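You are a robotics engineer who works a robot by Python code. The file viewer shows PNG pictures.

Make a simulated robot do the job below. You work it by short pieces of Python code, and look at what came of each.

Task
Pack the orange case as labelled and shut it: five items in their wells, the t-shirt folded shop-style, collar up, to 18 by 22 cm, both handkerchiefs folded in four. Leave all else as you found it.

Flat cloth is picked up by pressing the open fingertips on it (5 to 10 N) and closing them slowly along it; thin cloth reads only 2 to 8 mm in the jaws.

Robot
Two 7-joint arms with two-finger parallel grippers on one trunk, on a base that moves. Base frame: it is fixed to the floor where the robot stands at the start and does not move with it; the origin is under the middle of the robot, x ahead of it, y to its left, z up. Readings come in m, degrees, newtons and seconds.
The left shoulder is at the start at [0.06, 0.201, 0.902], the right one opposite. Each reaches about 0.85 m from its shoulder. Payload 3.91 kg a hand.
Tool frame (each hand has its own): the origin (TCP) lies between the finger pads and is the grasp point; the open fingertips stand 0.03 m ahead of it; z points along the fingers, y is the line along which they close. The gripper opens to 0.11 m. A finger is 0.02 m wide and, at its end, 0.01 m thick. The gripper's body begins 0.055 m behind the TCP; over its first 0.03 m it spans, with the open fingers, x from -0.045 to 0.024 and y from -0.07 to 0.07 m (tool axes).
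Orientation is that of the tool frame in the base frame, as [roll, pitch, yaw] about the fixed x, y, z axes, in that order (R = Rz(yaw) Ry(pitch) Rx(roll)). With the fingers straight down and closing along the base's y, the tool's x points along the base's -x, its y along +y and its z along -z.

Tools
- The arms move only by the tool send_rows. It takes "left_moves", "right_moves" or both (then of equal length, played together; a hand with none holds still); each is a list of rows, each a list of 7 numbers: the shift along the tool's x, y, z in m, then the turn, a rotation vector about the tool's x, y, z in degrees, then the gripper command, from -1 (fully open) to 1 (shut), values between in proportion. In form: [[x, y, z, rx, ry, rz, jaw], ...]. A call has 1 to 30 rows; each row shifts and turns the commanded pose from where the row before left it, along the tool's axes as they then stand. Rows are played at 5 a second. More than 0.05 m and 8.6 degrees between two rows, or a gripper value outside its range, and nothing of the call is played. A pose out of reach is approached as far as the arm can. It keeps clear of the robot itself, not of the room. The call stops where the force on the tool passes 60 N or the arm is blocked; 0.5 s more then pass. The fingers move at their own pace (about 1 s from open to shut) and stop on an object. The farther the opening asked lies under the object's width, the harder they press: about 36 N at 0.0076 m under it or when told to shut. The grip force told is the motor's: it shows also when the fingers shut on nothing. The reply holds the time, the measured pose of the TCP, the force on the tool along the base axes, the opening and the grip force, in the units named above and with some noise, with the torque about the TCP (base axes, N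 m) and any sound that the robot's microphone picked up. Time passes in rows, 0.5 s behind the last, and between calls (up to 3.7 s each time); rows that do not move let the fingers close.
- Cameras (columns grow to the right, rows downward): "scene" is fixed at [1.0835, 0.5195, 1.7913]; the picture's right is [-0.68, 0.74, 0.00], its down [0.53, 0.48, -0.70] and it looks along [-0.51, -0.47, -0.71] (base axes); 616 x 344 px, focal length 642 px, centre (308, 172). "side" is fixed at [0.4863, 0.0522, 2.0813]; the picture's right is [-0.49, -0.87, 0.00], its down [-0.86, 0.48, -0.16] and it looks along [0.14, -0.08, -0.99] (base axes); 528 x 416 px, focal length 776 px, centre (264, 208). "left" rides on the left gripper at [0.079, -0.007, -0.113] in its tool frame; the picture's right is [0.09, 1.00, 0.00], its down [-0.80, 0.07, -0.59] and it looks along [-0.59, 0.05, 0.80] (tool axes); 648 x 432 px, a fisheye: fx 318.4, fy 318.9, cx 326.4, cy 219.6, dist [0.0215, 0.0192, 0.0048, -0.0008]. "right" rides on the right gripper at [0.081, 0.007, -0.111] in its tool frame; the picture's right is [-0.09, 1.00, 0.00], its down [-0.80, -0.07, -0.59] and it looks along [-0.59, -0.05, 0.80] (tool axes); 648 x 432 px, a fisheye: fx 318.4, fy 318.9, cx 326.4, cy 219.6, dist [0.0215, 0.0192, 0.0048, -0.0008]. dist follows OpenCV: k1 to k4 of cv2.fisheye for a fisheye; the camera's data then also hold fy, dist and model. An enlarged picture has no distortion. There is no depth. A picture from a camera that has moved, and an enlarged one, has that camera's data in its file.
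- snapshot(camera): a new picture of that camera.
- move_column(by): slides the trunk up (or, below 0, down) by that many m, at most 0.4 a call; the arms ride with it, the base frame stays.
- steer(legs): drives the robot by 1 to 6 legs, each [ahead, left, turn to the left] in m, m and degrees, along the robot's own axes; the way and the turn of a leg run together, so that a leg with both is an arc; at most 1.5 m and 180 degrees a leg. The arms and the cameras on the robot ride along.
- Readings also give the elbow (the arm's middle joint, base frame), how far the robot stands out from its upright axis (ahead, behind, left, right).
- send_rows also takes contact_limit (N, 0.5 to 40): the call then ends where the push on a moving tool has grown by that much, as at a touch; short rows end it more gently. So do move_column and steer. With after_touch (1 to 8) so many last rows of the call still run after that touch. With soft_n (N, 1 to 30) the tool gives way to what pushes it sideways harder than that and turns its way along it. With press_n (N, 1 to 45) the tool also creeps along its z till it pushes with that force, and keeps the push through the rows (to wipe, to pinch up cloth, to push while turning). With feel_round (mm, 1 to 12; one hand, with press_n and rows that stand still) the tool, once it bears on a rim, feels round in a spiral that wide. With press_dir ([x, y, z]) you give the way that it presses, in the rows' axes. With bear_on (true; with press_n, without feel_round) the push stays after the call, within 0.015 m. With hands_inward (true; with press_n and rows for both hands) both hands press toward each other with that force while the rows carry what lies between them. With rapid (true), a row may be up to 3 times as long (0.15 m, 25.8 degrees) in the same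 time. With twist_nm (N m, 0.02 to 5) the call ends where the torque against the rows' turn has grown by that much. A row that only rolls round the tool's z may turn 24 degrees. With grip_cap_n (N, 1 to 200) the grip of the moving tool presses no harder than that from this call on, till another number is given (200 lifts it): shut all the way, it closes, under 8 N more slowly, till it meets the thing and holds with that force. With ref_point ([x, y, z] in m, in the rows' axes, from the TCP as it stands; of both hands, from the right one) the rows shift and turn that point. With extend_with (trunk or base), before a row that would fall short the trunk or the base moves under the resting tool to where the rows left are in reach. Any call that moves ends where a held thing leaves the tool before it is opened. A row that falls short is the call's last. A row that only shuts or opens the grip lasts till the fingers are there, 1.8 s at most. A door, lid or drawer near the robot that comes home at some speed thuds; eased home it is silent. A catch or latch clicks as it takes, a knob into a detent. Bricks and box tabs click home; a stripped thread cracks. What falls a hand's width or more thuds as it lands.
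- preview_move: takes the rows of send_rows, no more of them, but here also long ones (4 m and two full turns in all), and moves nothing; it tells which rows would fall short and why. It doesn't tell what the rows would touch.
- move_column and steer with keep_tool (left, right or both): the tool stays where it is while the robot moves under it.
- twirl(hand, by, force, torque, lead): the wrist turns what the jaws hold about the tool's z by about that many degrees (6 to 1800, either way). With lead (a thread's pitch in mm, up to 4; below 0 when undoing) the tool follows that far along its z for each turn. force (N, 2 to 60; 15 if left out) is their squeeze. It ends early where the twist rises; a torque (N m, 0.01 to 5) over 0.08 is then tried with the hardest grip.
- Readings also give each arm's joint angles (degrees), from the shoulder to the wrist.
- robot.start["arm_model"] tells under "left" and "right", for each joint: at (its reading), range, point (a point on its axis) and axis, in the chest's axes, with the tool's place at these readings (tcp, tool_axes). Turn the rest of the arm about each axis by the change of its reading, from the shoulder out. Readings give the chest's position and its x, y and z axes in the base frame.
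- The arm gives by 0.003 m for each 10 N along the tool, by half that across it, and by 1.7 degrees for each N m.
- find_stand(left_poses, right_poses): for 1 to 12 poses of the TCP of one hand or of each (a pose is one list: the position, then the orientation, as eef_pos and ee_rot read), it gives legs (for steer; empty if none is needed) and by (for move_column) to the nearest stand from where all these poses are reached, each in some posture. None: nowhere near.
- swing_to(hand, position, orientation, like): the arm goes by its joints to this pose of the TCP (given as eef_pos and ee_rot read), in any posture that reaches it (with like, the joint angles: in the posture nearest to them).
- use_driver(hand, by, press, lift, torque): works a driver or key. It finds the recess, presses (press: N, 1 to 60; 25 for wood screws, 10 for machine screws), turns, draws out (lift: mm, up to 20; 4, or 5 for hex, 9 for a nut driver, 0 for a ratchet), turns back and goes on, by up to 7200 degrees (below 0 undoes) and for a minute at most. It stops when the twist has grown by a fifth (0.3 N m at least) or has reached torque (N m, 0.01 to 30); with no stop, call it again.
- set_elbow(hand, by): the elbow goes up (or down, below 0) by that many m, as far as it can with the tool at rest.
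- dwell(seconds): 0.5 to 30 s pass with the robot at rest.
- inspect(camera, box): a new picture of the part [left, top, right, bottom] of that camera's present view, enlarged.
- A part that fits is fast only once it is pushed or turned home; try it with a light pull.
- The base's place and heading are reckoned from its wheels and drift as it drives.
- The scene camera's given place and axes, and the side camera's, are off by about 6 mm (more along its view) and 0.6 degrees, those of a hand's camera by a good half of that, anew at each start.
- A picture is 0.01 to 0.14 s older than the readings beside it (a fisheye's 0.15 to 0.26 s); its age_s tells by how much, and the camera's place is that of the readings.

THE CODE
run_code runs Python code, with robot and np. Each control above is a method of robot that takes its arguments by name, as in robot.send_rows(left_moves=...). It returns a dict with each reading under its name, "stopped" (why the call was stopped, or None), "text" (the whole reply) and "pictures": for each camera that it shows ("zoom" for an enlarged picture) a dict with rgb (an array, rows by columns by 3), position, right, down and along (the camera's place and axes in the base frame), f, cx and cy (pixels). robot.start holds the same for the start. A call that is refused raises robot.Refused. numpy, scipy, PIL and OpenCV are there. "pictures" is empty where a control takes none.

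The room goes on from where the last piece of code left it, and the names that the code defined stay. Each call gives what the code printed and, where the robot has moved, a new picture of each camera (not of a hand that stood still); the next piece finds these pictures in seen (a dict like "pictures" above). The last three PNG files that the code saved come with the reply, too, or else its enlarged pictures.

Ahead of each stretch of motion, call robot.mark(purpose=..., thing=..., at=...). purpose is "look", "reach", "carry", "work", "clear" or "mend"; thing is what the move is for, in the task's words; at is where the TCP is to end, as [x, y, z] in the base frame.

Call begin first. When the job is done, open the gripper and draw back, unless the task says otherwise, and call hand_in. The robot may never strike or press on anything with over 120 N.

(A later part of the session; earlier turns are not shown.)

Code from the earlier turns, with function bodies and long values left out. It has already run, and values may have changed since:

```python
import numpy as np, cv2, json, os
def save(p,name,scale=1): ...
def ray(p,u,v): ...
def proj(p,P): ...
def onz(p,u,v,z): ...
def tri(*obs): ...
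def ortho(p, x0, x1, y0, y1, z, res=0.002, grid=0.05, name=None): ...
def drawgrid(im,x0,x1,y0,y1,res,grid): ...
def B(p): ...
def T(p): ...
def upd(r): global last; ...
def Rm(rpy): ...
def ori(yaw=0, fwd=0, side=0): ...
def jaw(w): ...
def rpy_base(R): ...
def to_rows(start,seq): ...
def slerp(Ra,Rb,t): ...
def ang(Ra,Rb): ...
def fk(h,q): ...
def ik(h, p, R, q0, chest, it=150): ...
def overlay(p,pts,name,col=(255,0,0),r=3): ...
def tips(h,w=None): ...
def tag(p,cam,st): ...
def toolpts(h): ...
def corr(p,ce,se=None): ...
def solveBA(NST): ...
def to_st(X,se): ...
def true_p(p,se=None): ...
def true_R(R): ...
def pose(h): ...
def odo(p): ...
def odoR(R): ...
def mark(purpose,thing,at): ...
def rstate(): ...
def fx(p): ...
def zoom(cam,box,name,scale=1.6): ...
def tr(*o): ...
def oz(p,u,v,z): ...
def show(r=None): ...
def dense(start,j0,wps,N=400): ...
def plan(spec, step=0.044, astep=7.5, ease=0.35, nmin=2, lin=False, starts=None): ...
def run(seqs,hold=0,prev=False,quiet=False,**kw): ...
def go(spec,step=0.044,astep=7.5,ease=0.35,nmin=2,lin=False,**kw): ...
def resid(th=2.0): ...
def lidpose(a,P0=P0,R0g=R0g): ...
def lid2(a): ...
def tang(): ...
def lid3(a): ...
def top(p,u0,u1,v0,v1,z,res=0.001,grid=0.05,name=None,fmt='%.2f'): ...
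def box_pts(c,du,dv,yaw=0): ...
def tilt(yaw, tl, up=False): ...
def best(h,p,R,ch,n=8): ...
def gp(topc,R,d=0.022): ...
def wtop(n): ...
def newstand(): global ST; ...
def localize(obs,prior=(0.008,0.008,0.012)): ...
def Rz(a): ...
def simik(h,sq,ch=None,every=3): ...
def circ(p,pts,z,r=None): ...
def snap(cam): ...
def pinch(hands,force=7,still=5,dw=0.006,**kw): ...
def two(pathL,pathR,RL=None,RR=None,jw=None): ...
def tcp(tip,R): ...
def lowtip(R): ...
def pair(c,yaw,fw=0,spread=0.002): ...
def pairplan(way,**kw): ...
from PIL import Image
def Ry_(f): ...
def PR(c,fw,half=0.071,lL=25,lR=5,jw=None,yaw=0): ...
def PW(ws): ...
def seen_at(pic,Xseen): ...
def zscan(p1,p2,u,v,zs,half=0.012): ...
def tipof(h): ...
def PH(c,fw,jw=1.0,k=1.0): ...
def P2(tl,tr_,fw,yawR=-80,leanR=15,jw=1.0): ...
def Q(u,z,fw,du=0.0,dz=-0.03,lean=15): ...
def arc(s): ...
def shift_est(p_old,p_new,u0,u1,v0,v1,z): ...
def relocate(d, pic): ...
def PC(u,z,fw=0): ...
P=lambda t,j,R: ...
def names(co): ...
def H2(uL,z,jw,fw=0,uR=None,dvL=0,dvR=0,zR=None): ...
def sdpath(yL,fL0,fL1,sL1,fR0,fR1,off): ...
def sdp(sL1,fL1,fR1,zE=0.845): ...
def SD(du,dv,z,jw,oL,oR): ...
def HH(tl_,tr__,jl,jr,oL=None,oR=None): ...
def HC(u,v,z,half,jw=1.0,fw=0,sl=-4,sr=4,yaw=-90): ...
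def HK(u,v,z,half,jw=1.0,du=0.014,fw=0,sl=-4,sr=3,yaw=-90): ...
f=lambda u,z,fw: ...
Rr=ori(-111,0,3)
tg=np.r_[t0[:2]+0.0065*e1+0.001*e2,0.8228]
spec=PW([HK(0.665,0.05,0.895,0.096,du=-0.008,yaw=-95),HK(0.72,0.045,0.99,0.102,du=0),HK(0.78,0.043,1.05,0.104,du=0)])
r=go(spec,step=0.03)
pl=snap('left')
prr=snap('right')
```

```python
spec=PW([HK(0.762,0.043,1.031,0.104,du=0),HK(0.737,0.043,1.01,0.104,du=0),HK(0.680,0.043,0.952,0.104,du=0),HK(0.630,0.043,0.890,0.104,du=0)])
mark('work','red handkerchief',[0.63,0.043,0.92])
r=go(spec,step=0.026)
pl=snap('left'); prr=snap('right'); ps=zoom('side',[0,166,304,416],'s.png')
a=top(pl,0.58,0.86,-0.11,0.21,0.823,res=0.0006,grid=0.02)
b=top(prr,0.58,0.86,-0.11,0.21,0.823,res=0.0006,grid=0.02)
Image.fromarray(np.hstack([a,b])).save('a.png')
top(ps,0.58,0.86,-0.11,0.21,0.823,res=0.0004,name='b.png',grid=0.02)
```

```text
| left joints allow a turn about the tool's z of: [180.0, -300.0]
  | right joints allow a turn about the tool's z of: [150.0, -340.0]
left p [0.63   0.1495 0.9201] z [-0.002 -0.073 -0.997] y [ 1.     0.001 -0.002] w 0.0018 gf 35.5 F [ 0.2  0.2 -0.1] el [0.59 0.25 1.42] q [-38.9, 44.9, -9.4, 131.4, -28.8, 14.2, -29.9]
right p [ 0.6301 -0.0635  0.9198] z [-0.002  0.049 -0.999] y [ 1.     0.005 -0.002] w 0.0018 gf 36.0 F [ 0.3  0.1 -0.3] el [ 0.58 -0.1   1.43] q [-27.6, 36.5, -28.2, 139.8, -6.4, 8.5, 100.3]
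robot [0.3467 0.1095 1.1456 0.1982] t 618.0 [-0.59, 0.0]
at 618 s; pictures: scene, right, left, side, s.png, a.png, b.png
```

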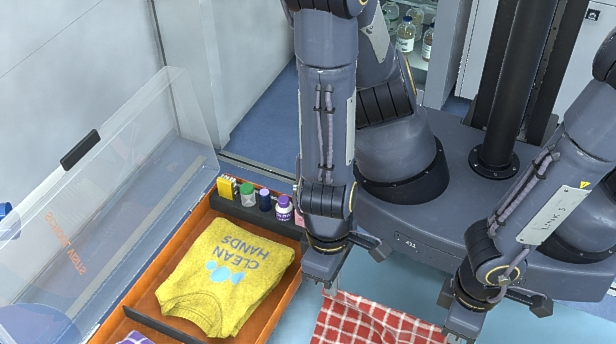

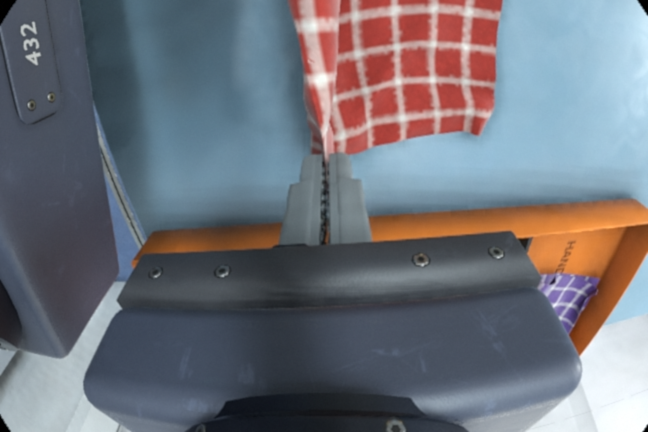

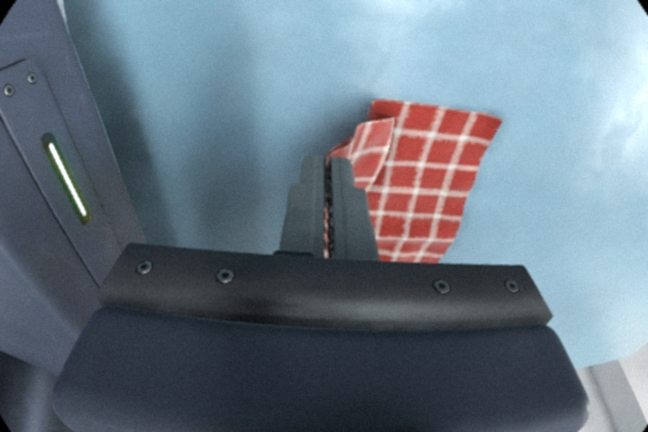

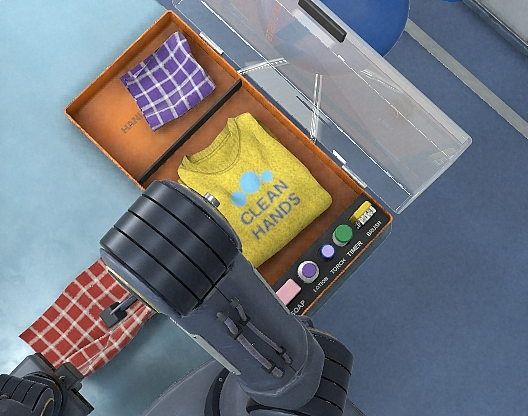

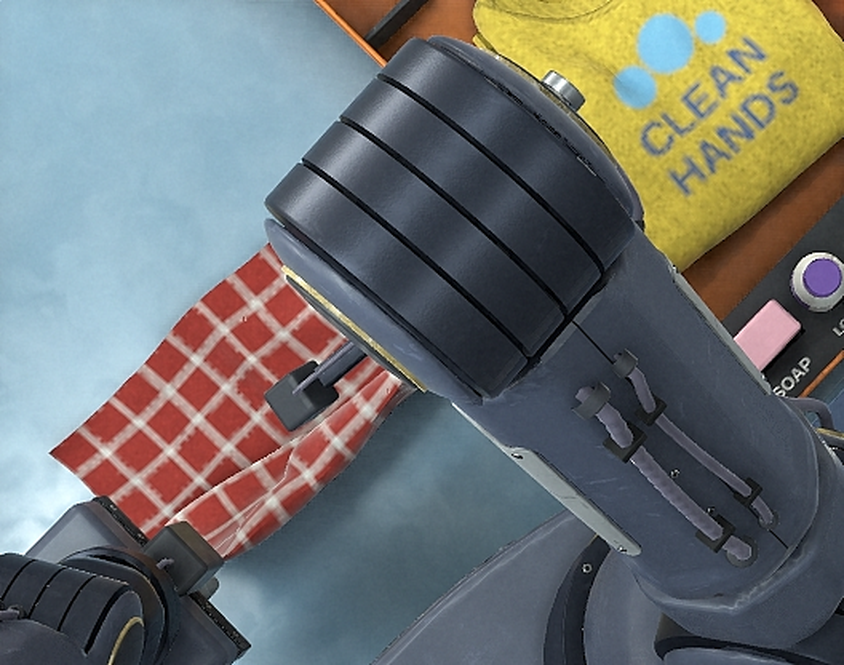

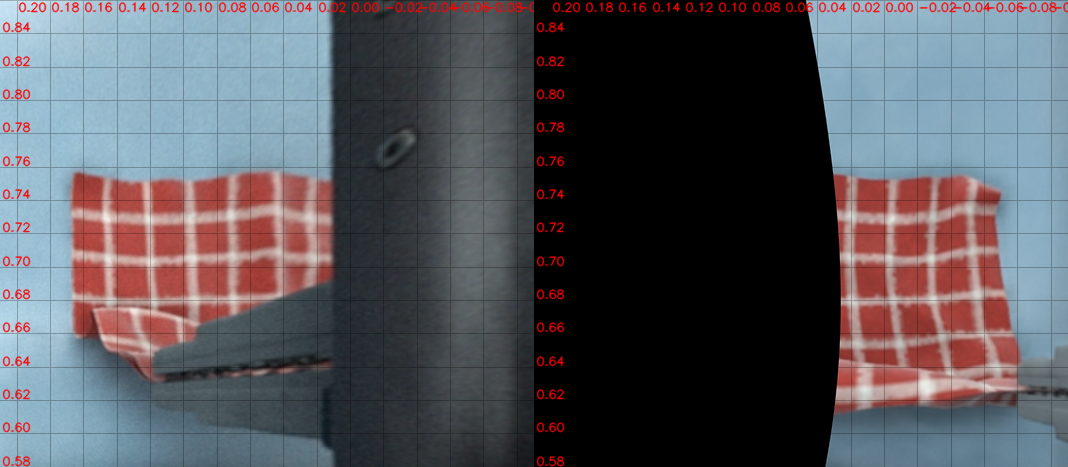

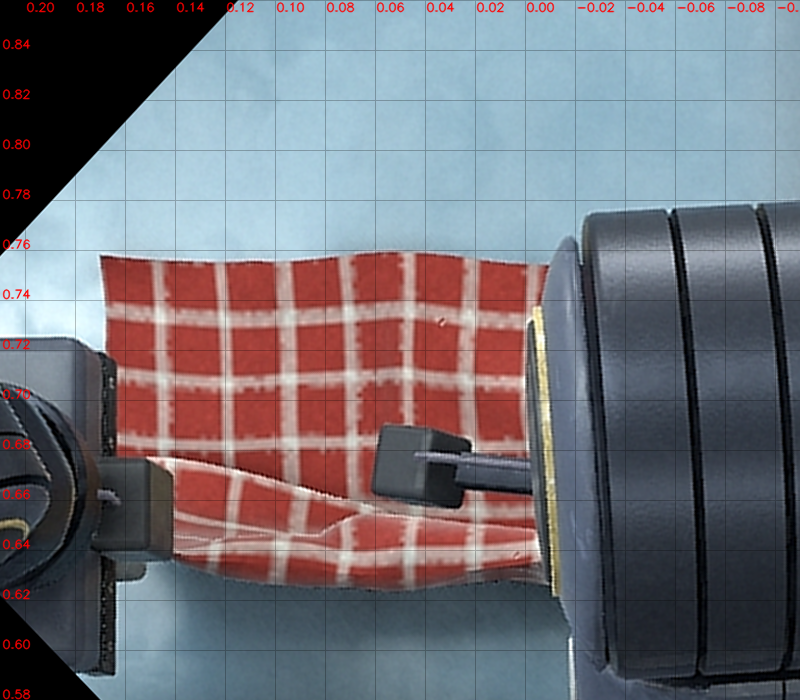

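```python
spec=PW([HK(0.654,0.045,0.901,0.105,du=0,fw=-3),HK(0.683,0.047,0.888,0.106,du=0,fw=-7),HK(0.697,0.048,0.856,0.107,du=-0.001,fw=-10)])
mark('work','red handkerchief',[0.70,0.048,0.886])
pr=go(spec,step=0.018,prev=True)
if 'every row' in pr['text']:
    r=go(spec,step=0.018)
pl=snap('left'); prr=snap('right'); ps=zoom('side',[0,166,304,416],'s.png')
a=top(pl,0.58,0.86,-0.11,0.21,0.825,res=0.0006,grid=0.02)
b=top(prr,0.58,0.86,-0.11,0.21,0.825,res=0.0006,grid=0.02)
Image.fromarray(np.hstack([a,b])).save('a.png')
top(ps,0.58,0.86,-0.11,0.21,0.825,res=0.0004,name='b.png',grid=0.02)
```

```text
7 rows; every row is in reach
  | left joints allow a turn about the tool's z of: [160.0, -290.0]
  | right joints allow a turn about the tool's z of: [140.0, -320.0]
left p [0.7023 0.1565 0.8849] z [-0.174 -0.069 -0.982] y [ 0.985 -0.013 -0.173] w 0.0018 gf 36.2 F [ 0.3  0.  -0.2] el [0.66 0.3  1.36] q [-19.0, 53.8, 0.0, 112.0, -23.2, 31.1, -48.2]
right p [ 0.7008 -0.0602  0.8854] z [-0.166  0.056 -0.984] y [ 0.986  0.002 -0.167] w 0.0018 gf 36.1 F [ 0.3 -0.5 -0.3] el [ 0.64 -0.11  1.39] q [-16.0, 46.9, -19.6, 118.7, -4.9, 26.2, 97.7]
robot [0.3475 0.1097 1.1451 0.1982] t 620.1 [-0.59, 0.0]
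at 620 s; pictures: scene, right, left, side, s.png, a.png, b.png
```

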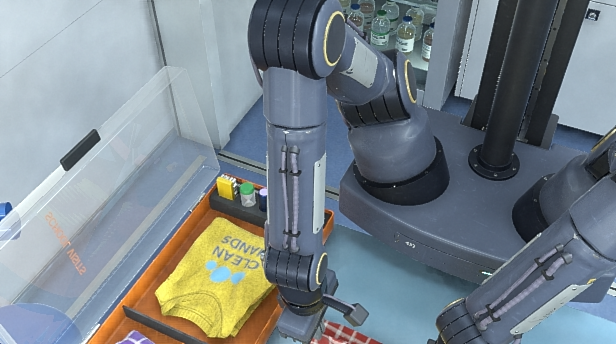

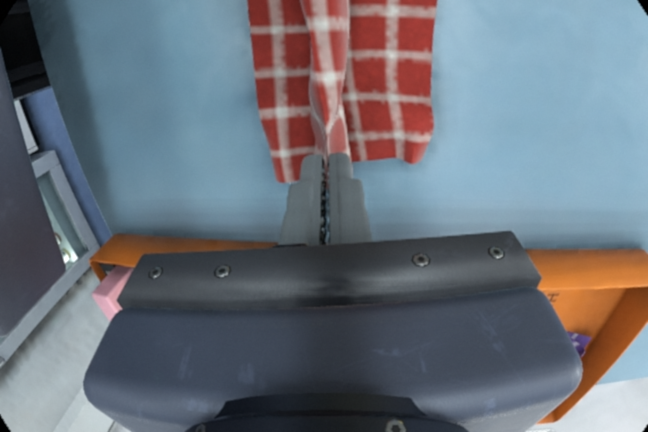

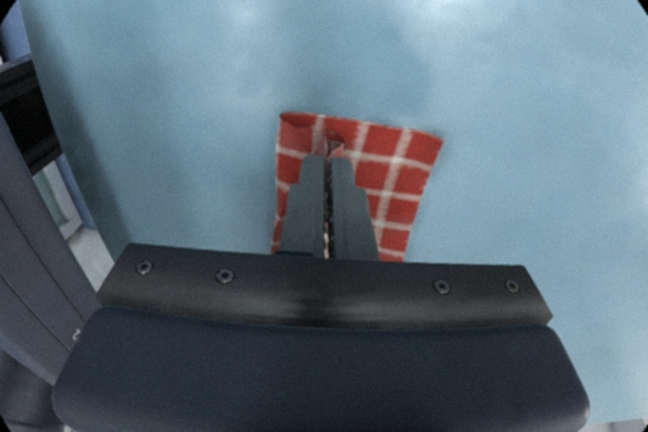

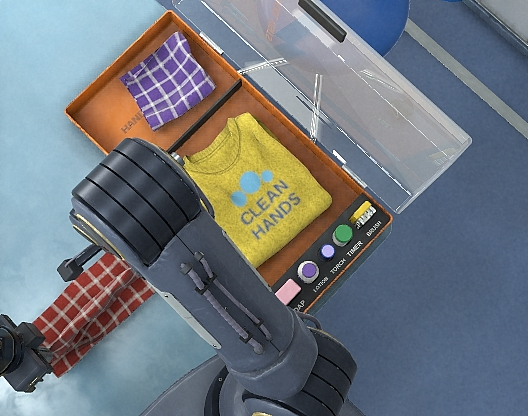

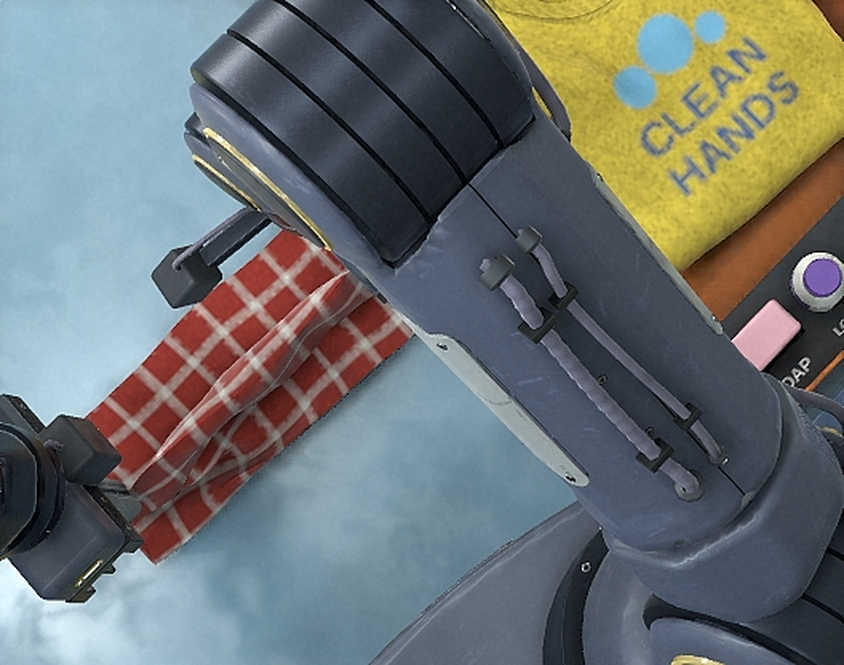

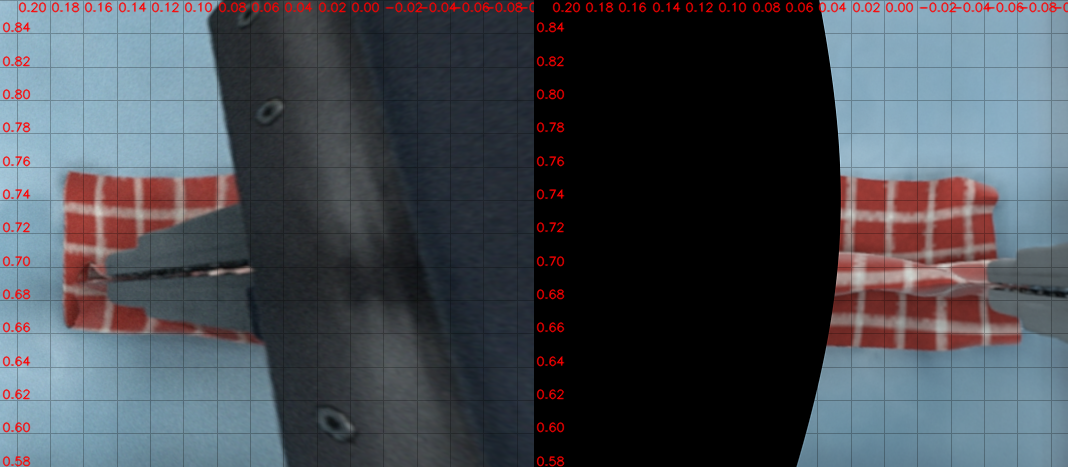

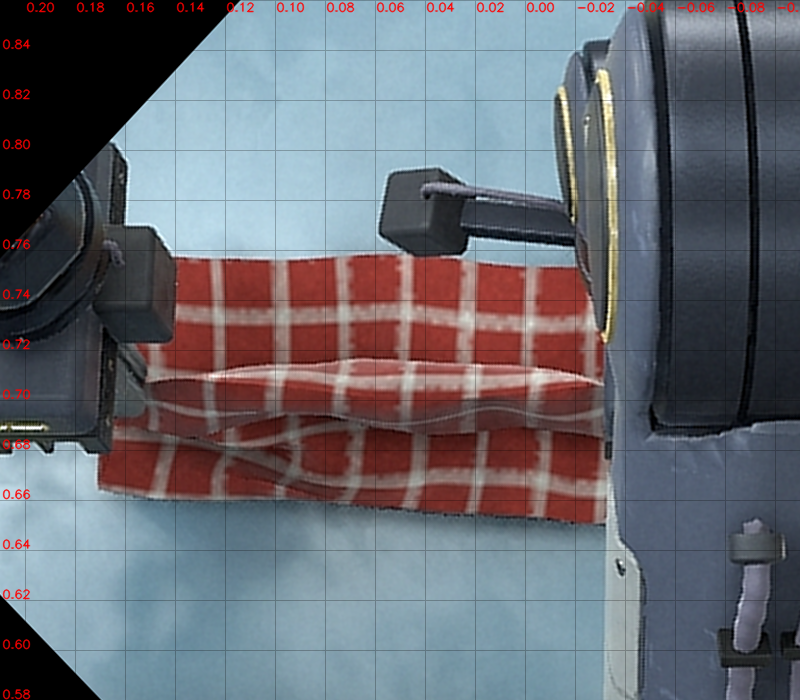

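```python
for ub,fw in ((0.572,-16),(0.578,-14),(0.585,-12)):
    spec=PW([HK(0.680,0.048,0.892,0.106,du=0,fw=-10),HK(0.640,0.048,0.901,0.106,du=0,fw=-11),HK(0.602,0.048,0.884,0.106,du=0,fw=-13),HK(ub,0.048,0.858,0.106,du=0,fw=fw)])
    pr=go(spec,step=0.022,prev=True)
    if 'every row' in pr['text']: break
if 'every row' in pr['text']:
    mark('mend','red handkerchief',[ub,0.048,0.888])
    r=go(spec,step=0.022)
pl=snap('left'); prr=snap('right'); ps=zoom('side',[0,166,304,416],'s.png')
a=top(pl,0.54,0.82,-0.11,0.21,0.823,res=0.0006,grid=0.02)
b=top(prr,0.54,0.82,-0.11,0.21,0.823,res=0.0006,grid=0.02)
Image.fromarray(np.hstack([a,b])).save('a.png')
top(ps,0.54,0.82,-0.11,0.21,0.823,res=0.0004,name='b.png',grid=0.02)
```

```text
9 rows; every row is in reach
  | left joints allow a turn about the tool's z of: [180.0, -300.0]
  | right joints allow a turn about the tool's z of: [140.0, -330.0]
left p [0.5799 0.1561 0.8871] z [-0.271 -0.066 -0.96 ] y [ 0.963 -0.017 -0.27 ] w 0.0018 gf 35.9 F [ 0.6  0.1 -0.3] el [0.65 0.27 1.38] q [-25.7, 52.5, 0.6, 129.9, -22.0, 20.3, -39.6]
right p [ 0.58   -0.0604  0.8871] z [-0.276  0.052 -0.96 ] y [ 0.961  0.014 -0.275] w 0.0018 gf 35.6 F [ 0.1  0.2 -0.6] el [ 0.63 -0.1   1.4 ] q [-18.7, 45.2, -20.8, 137.3, -4.4, 16.4, 98.5]
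robot [0.3468 0.1096 1.1452 0.1982] t 622.4 [-0.59, 0.0]
at 622 s; pictures: scene, right, left, side, s.png, a.png, b.png
```

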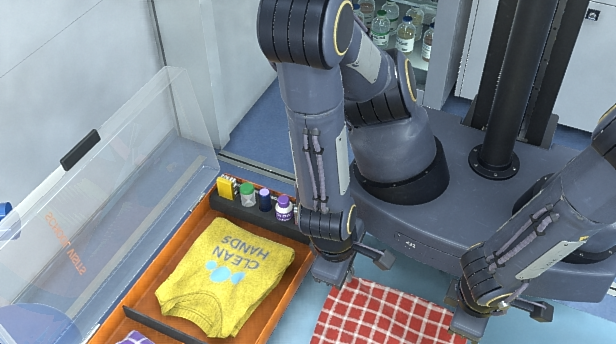

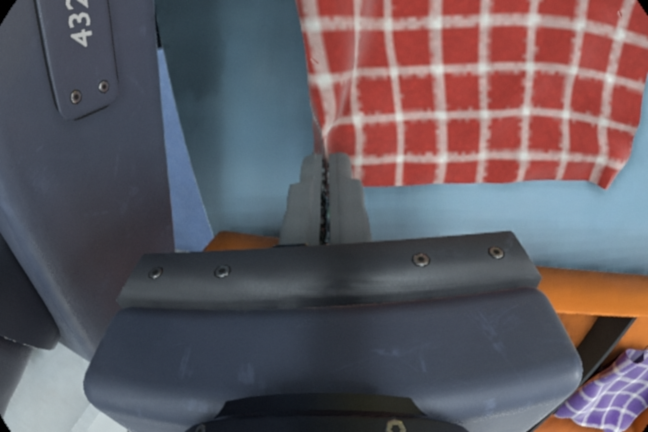

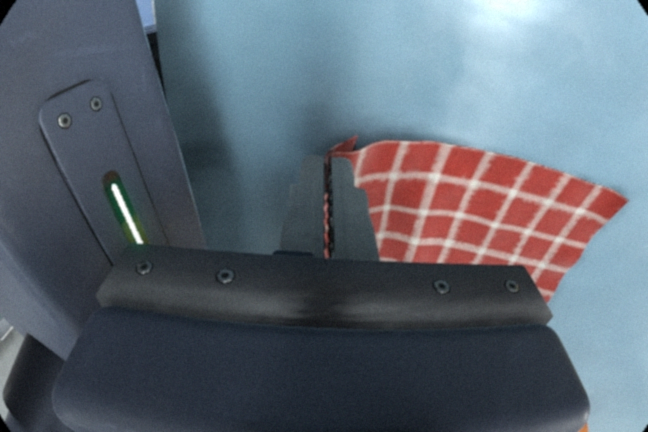

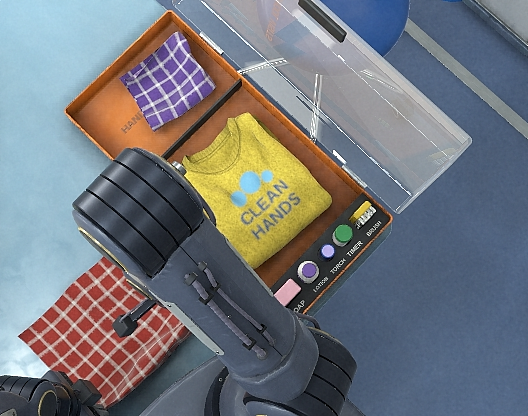

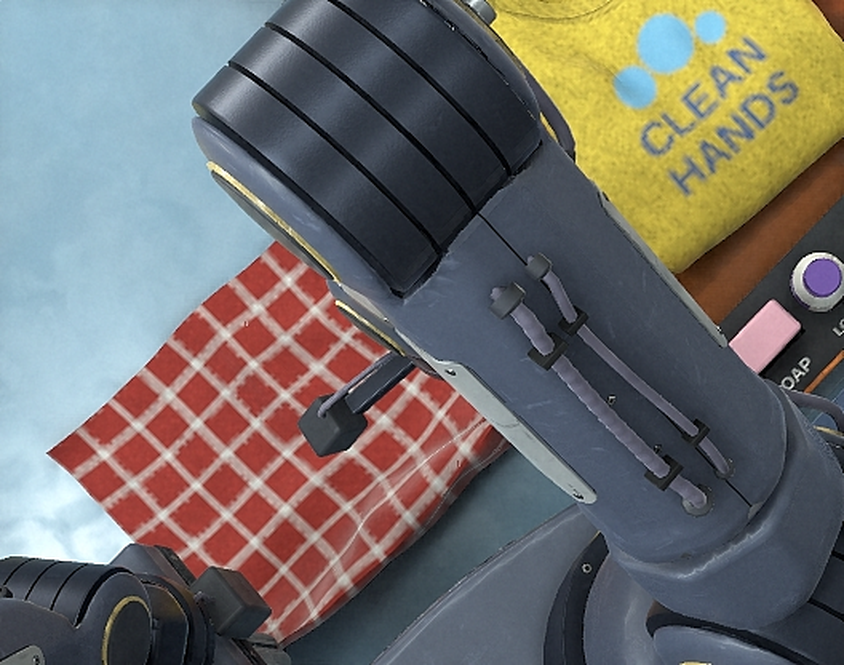

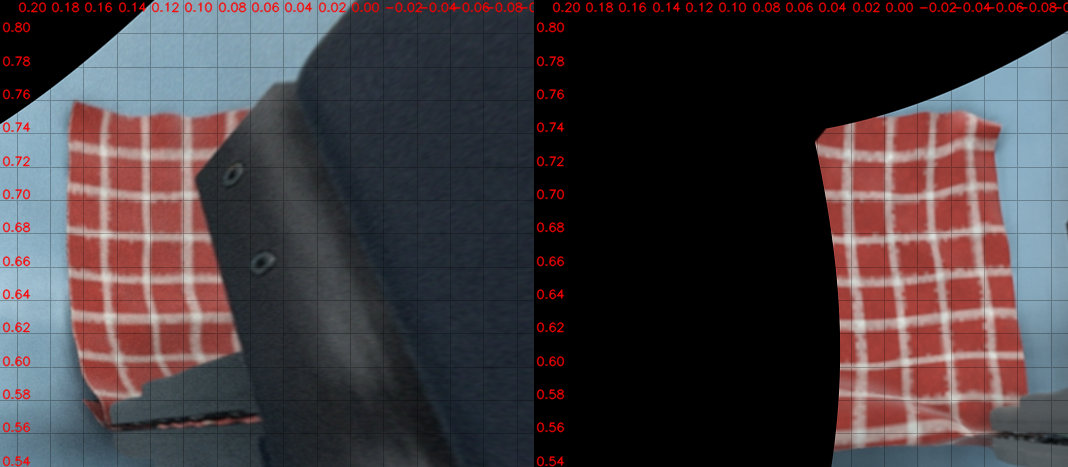

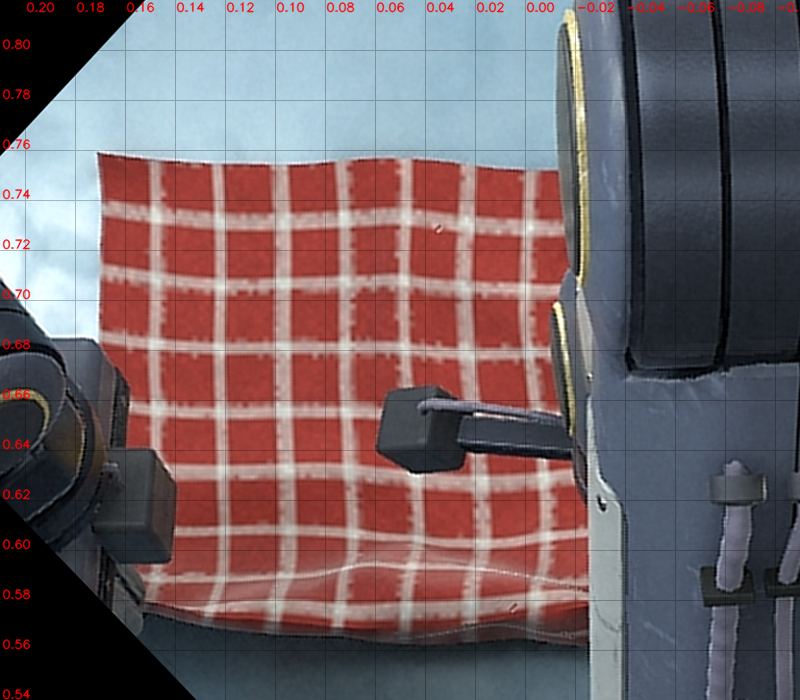

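```python
spec=PW([HK(0.60,0.048,0.864,0.106,du=0,fw=-13),HK(0.645,0.048,0.864,0.107,du=0,fw=-10),HK(0.680,0.048,0.856,0.107,du=-0.002,fw=-8)])
mark('work','red handkerchief',[0.685,0.048,0.886])
r=go(spec,step=0.018)
pl=snap('left'); prr=snap('right'); ps=zoom('side',[0,166,304,416],'s.png')
a=top(pl,0.56,0.80,-0.11,0.21,0.825,res=0.0005,grid=0.02)
b=top(prr,0.56,0.80,-0.11,0.21,0.825,res=0.0005,grid=0.02)
Image.fromarray(np.hstack([a,b])).save('a.png')
top(ps,0.56,0.80,-0.11,0.21,0.825,res=0.0004,name='b.png',grid=0.02)
```

```text
| left joints allow a turn about the tool's z of: [160.0, -290.0]
  | right joints allow a turn about the tool's z of: [140.0, -330.0]
left p [0.6841 0.1571 0.885 ] z [-0.143 -0.067 -0.987] y [ 0.99  -0.012 -0.142] w 0.0018 gf 36.0 F [ 0.3  0.1 -0.2] el [0.65 0.29 1.37] q [-21.4, 52.9, -1.4, 116.5, -25.4, 26.4, -44.4]
right p [ 0.6824 -0.0597  0.8851] z [-0.143  0.046 -0.989] y [ 0.99   0.011 -0.142] w 0.0018 gf 36.5 F [ 0.6 -0.4  0. ] el [ 0.64 -0.1   1.39] q [-17.8, 46.3, -20.7, 123.2, -5.7, 21.6, 98.6]
robot [0.3473 0.1096 1.1457 0.1982] t 624.5 [-0.59, 0.0]
at 625 s; pictures: scene, right, left, side, s.png, a.png, b.png
```

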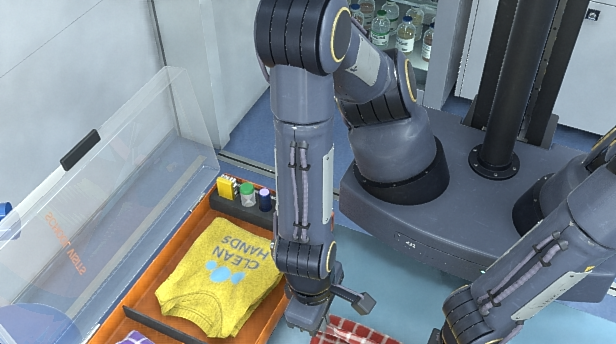

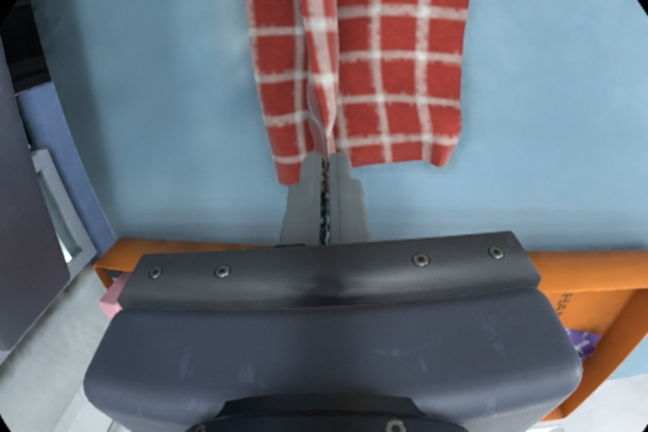

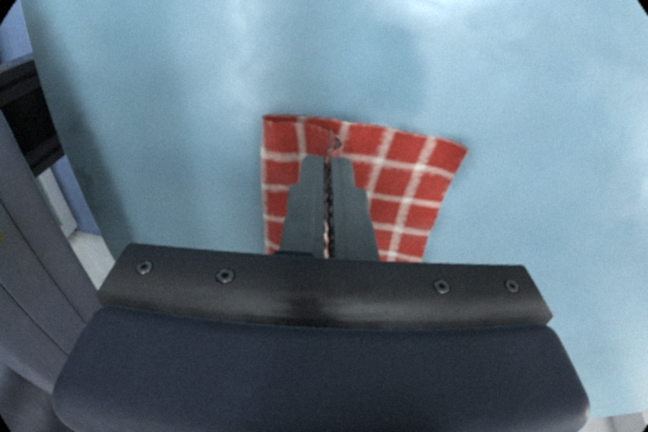

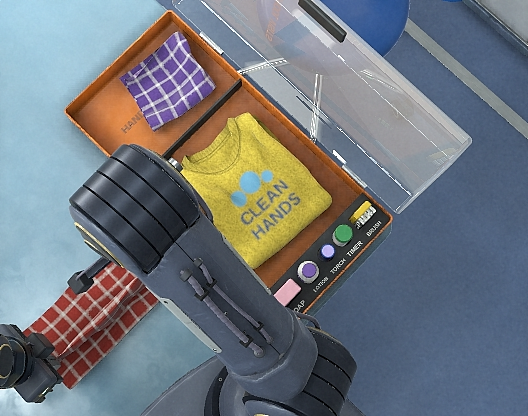

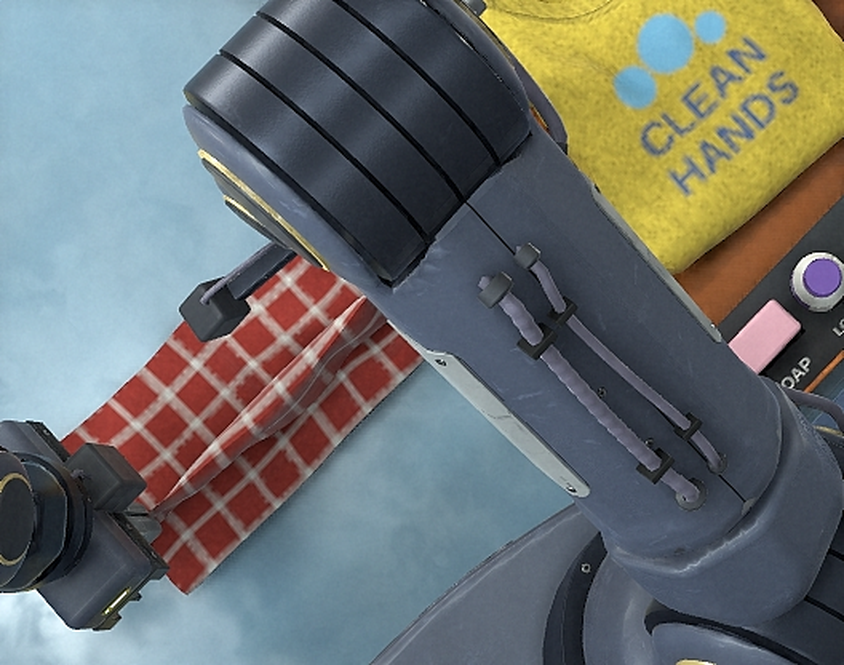

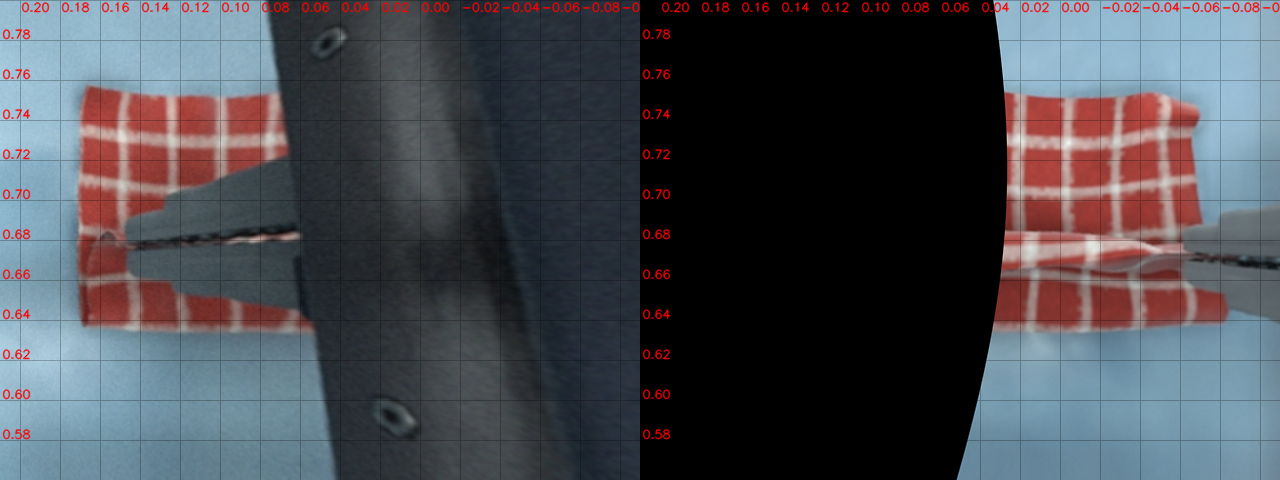

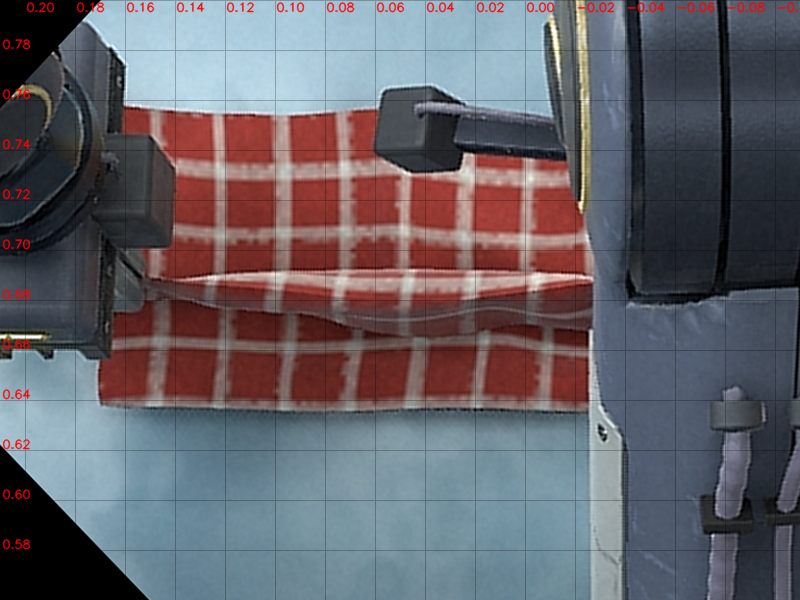

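```python
a=HK(0.692,0.048,0.852,0.107,du=-0.002,fw=-8)
b=HK(0.692,0.048,0.852,0.107,jw=jaw(0.045),du=-0.002,fw=-8)
mark('clear','red handkerchief',[0.70,0.048,0.96])
r=run({h:[a[h],a[h],b[h],b[h],b[h],b[h],b[h]] for h in a},quiet=True)
c=HK(0.695,0.048,0.885,0.112,jw=jaw(0.045),du=-0.002,fw=-6)
d=HK(0.695,0.048,0.925,0.118,jw=jaw(0.03),du=-0.002,fw=-2)
r=go(PW([c,d]),step=0.03)
pl=snap('left'); prr=snap('right'); ps=zoom('side',[0,166,304,416],'s.png')
a=top(pl,0.58,0.82,-0.11,0.21,0.825,res=0.0005,grid=0.02)
b=top(prr,0.58,0.82,-0.11,0.21,0.825,res=0.0005,grid=0.02)
Image.fromarray(np.hstack([a,b])).save('a.png')
top(ps,0.58,0.82,-0.11,0.21,0.825,res=0.0004,name='b.png',grid=0.02)
```

```text
| left joints allow a turn about the tool's z of: [160.0, -300.0]
  | right joints allow a turn about the tool's z of: [140.0, -320.0]
left p [0.6972 0.1682 0.9552] z [-0.042 -0.07  -0.997] y [ 0.999 -0.005 -0.042] w 0.0297 gf 0.0 F [ 0.2  0.2 -0.2] el [0.6  0.32 1.42] q [-23.8, 39.5, -0.9, 119.9, -25.7, 31.9, -43.8]
right p [ 0.6936 -0.0712  0.9553] z [-0.035  0.056 -0.998] y [ 0.999  0.003 -0.035] w 0.0301 gf 0.1 F [ 0.2 -0.1 -0.4] el [ 0.57 -0.12  1.44] q [-24.3, 31.7, -25.8, 126.5, -7.9, 27.1, 99.2]
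robot [0.3469 0.1096 1.1457 0.1982] t 628.0 [-0.59, 0.0]
at 628 s; pictures: scene, right, left, side, s.png, a.png, b.png
```

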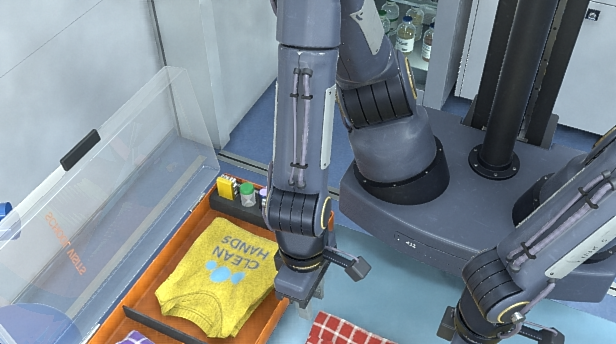

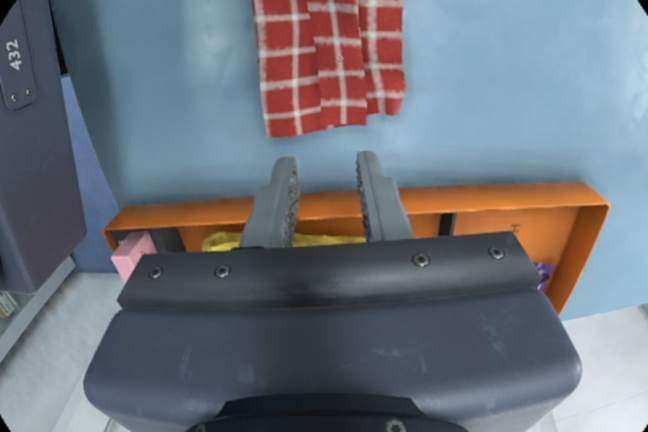

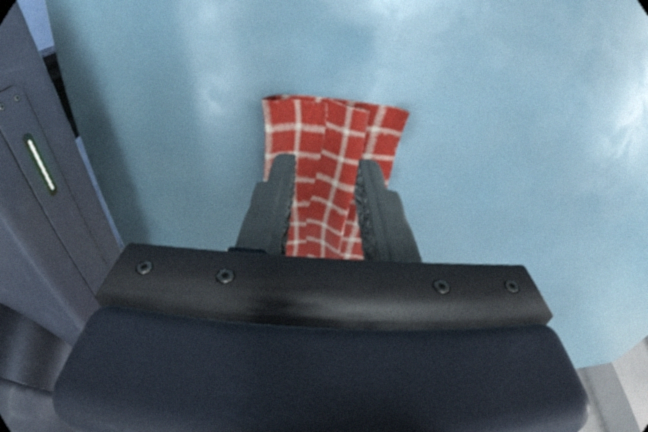

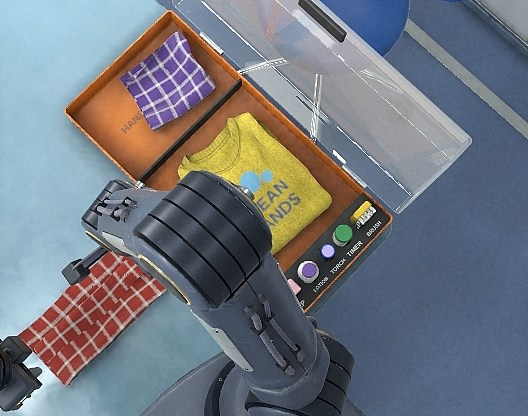

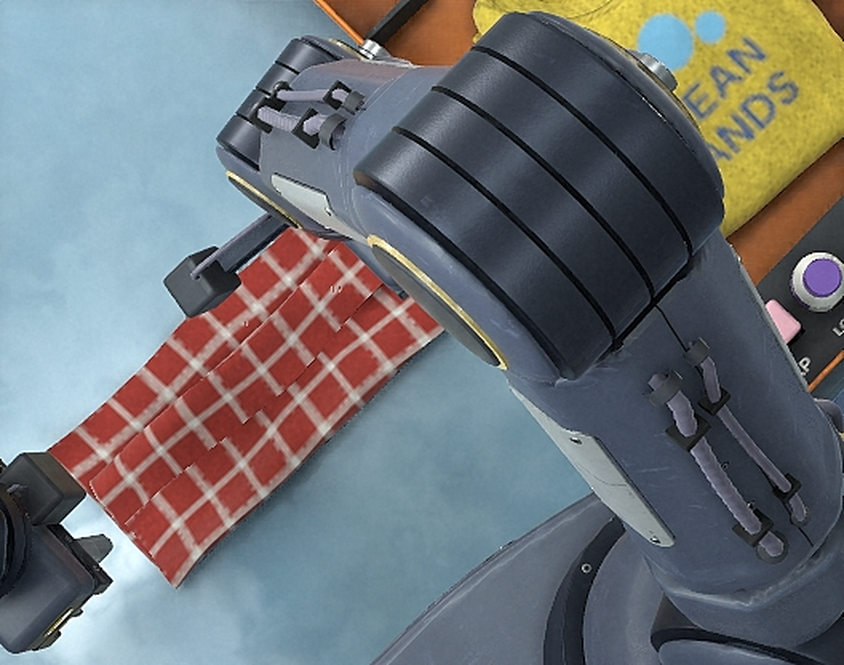

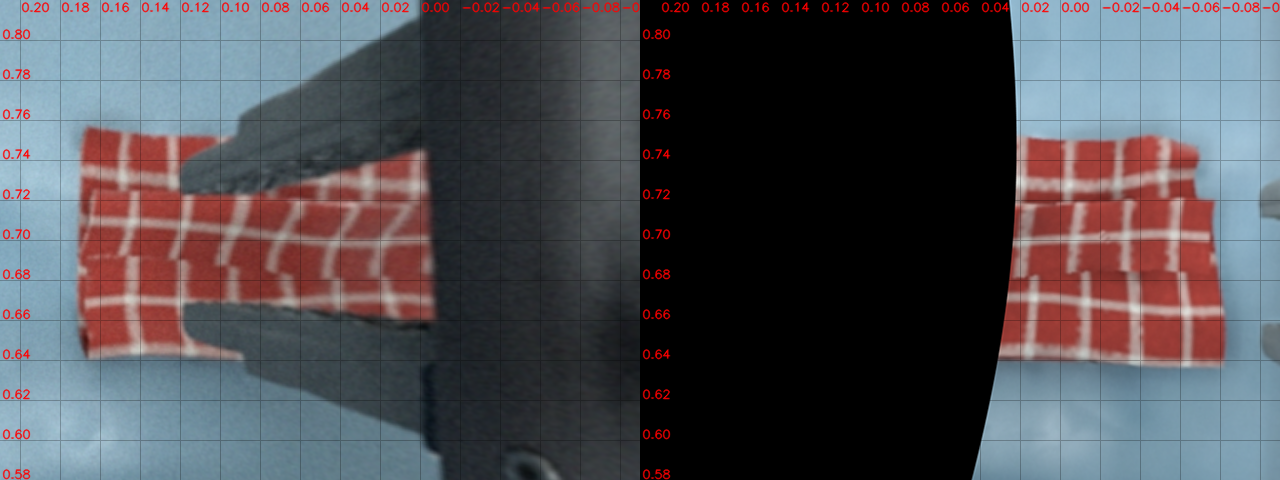

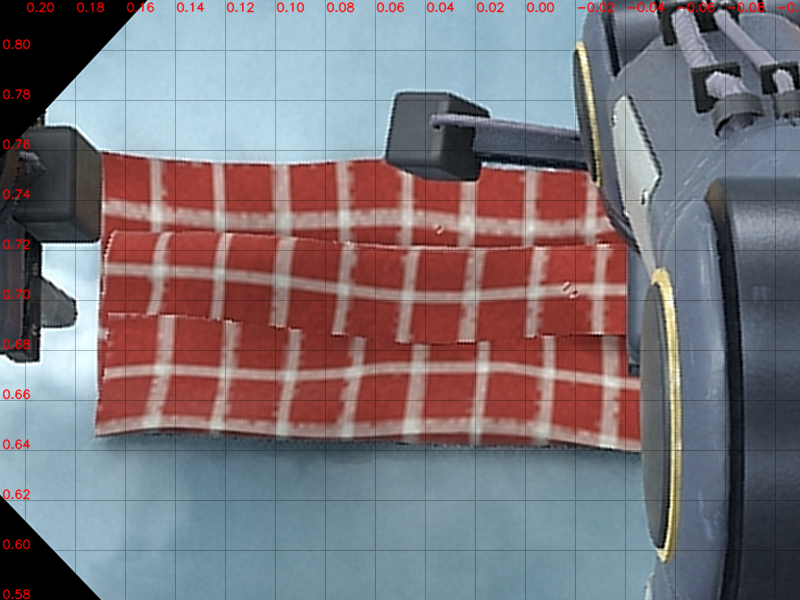

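```python
z1=zoom('left',[250,80,420,170],'a.png',1.8)
z2=zoom('right',[245,50,415,150],'b.png',1.8)
z3=zoom('side',[20,290,130,400],'c.png',1.6)
```

```text
at 628 s; pictures: a.png, b.png, c.png
```

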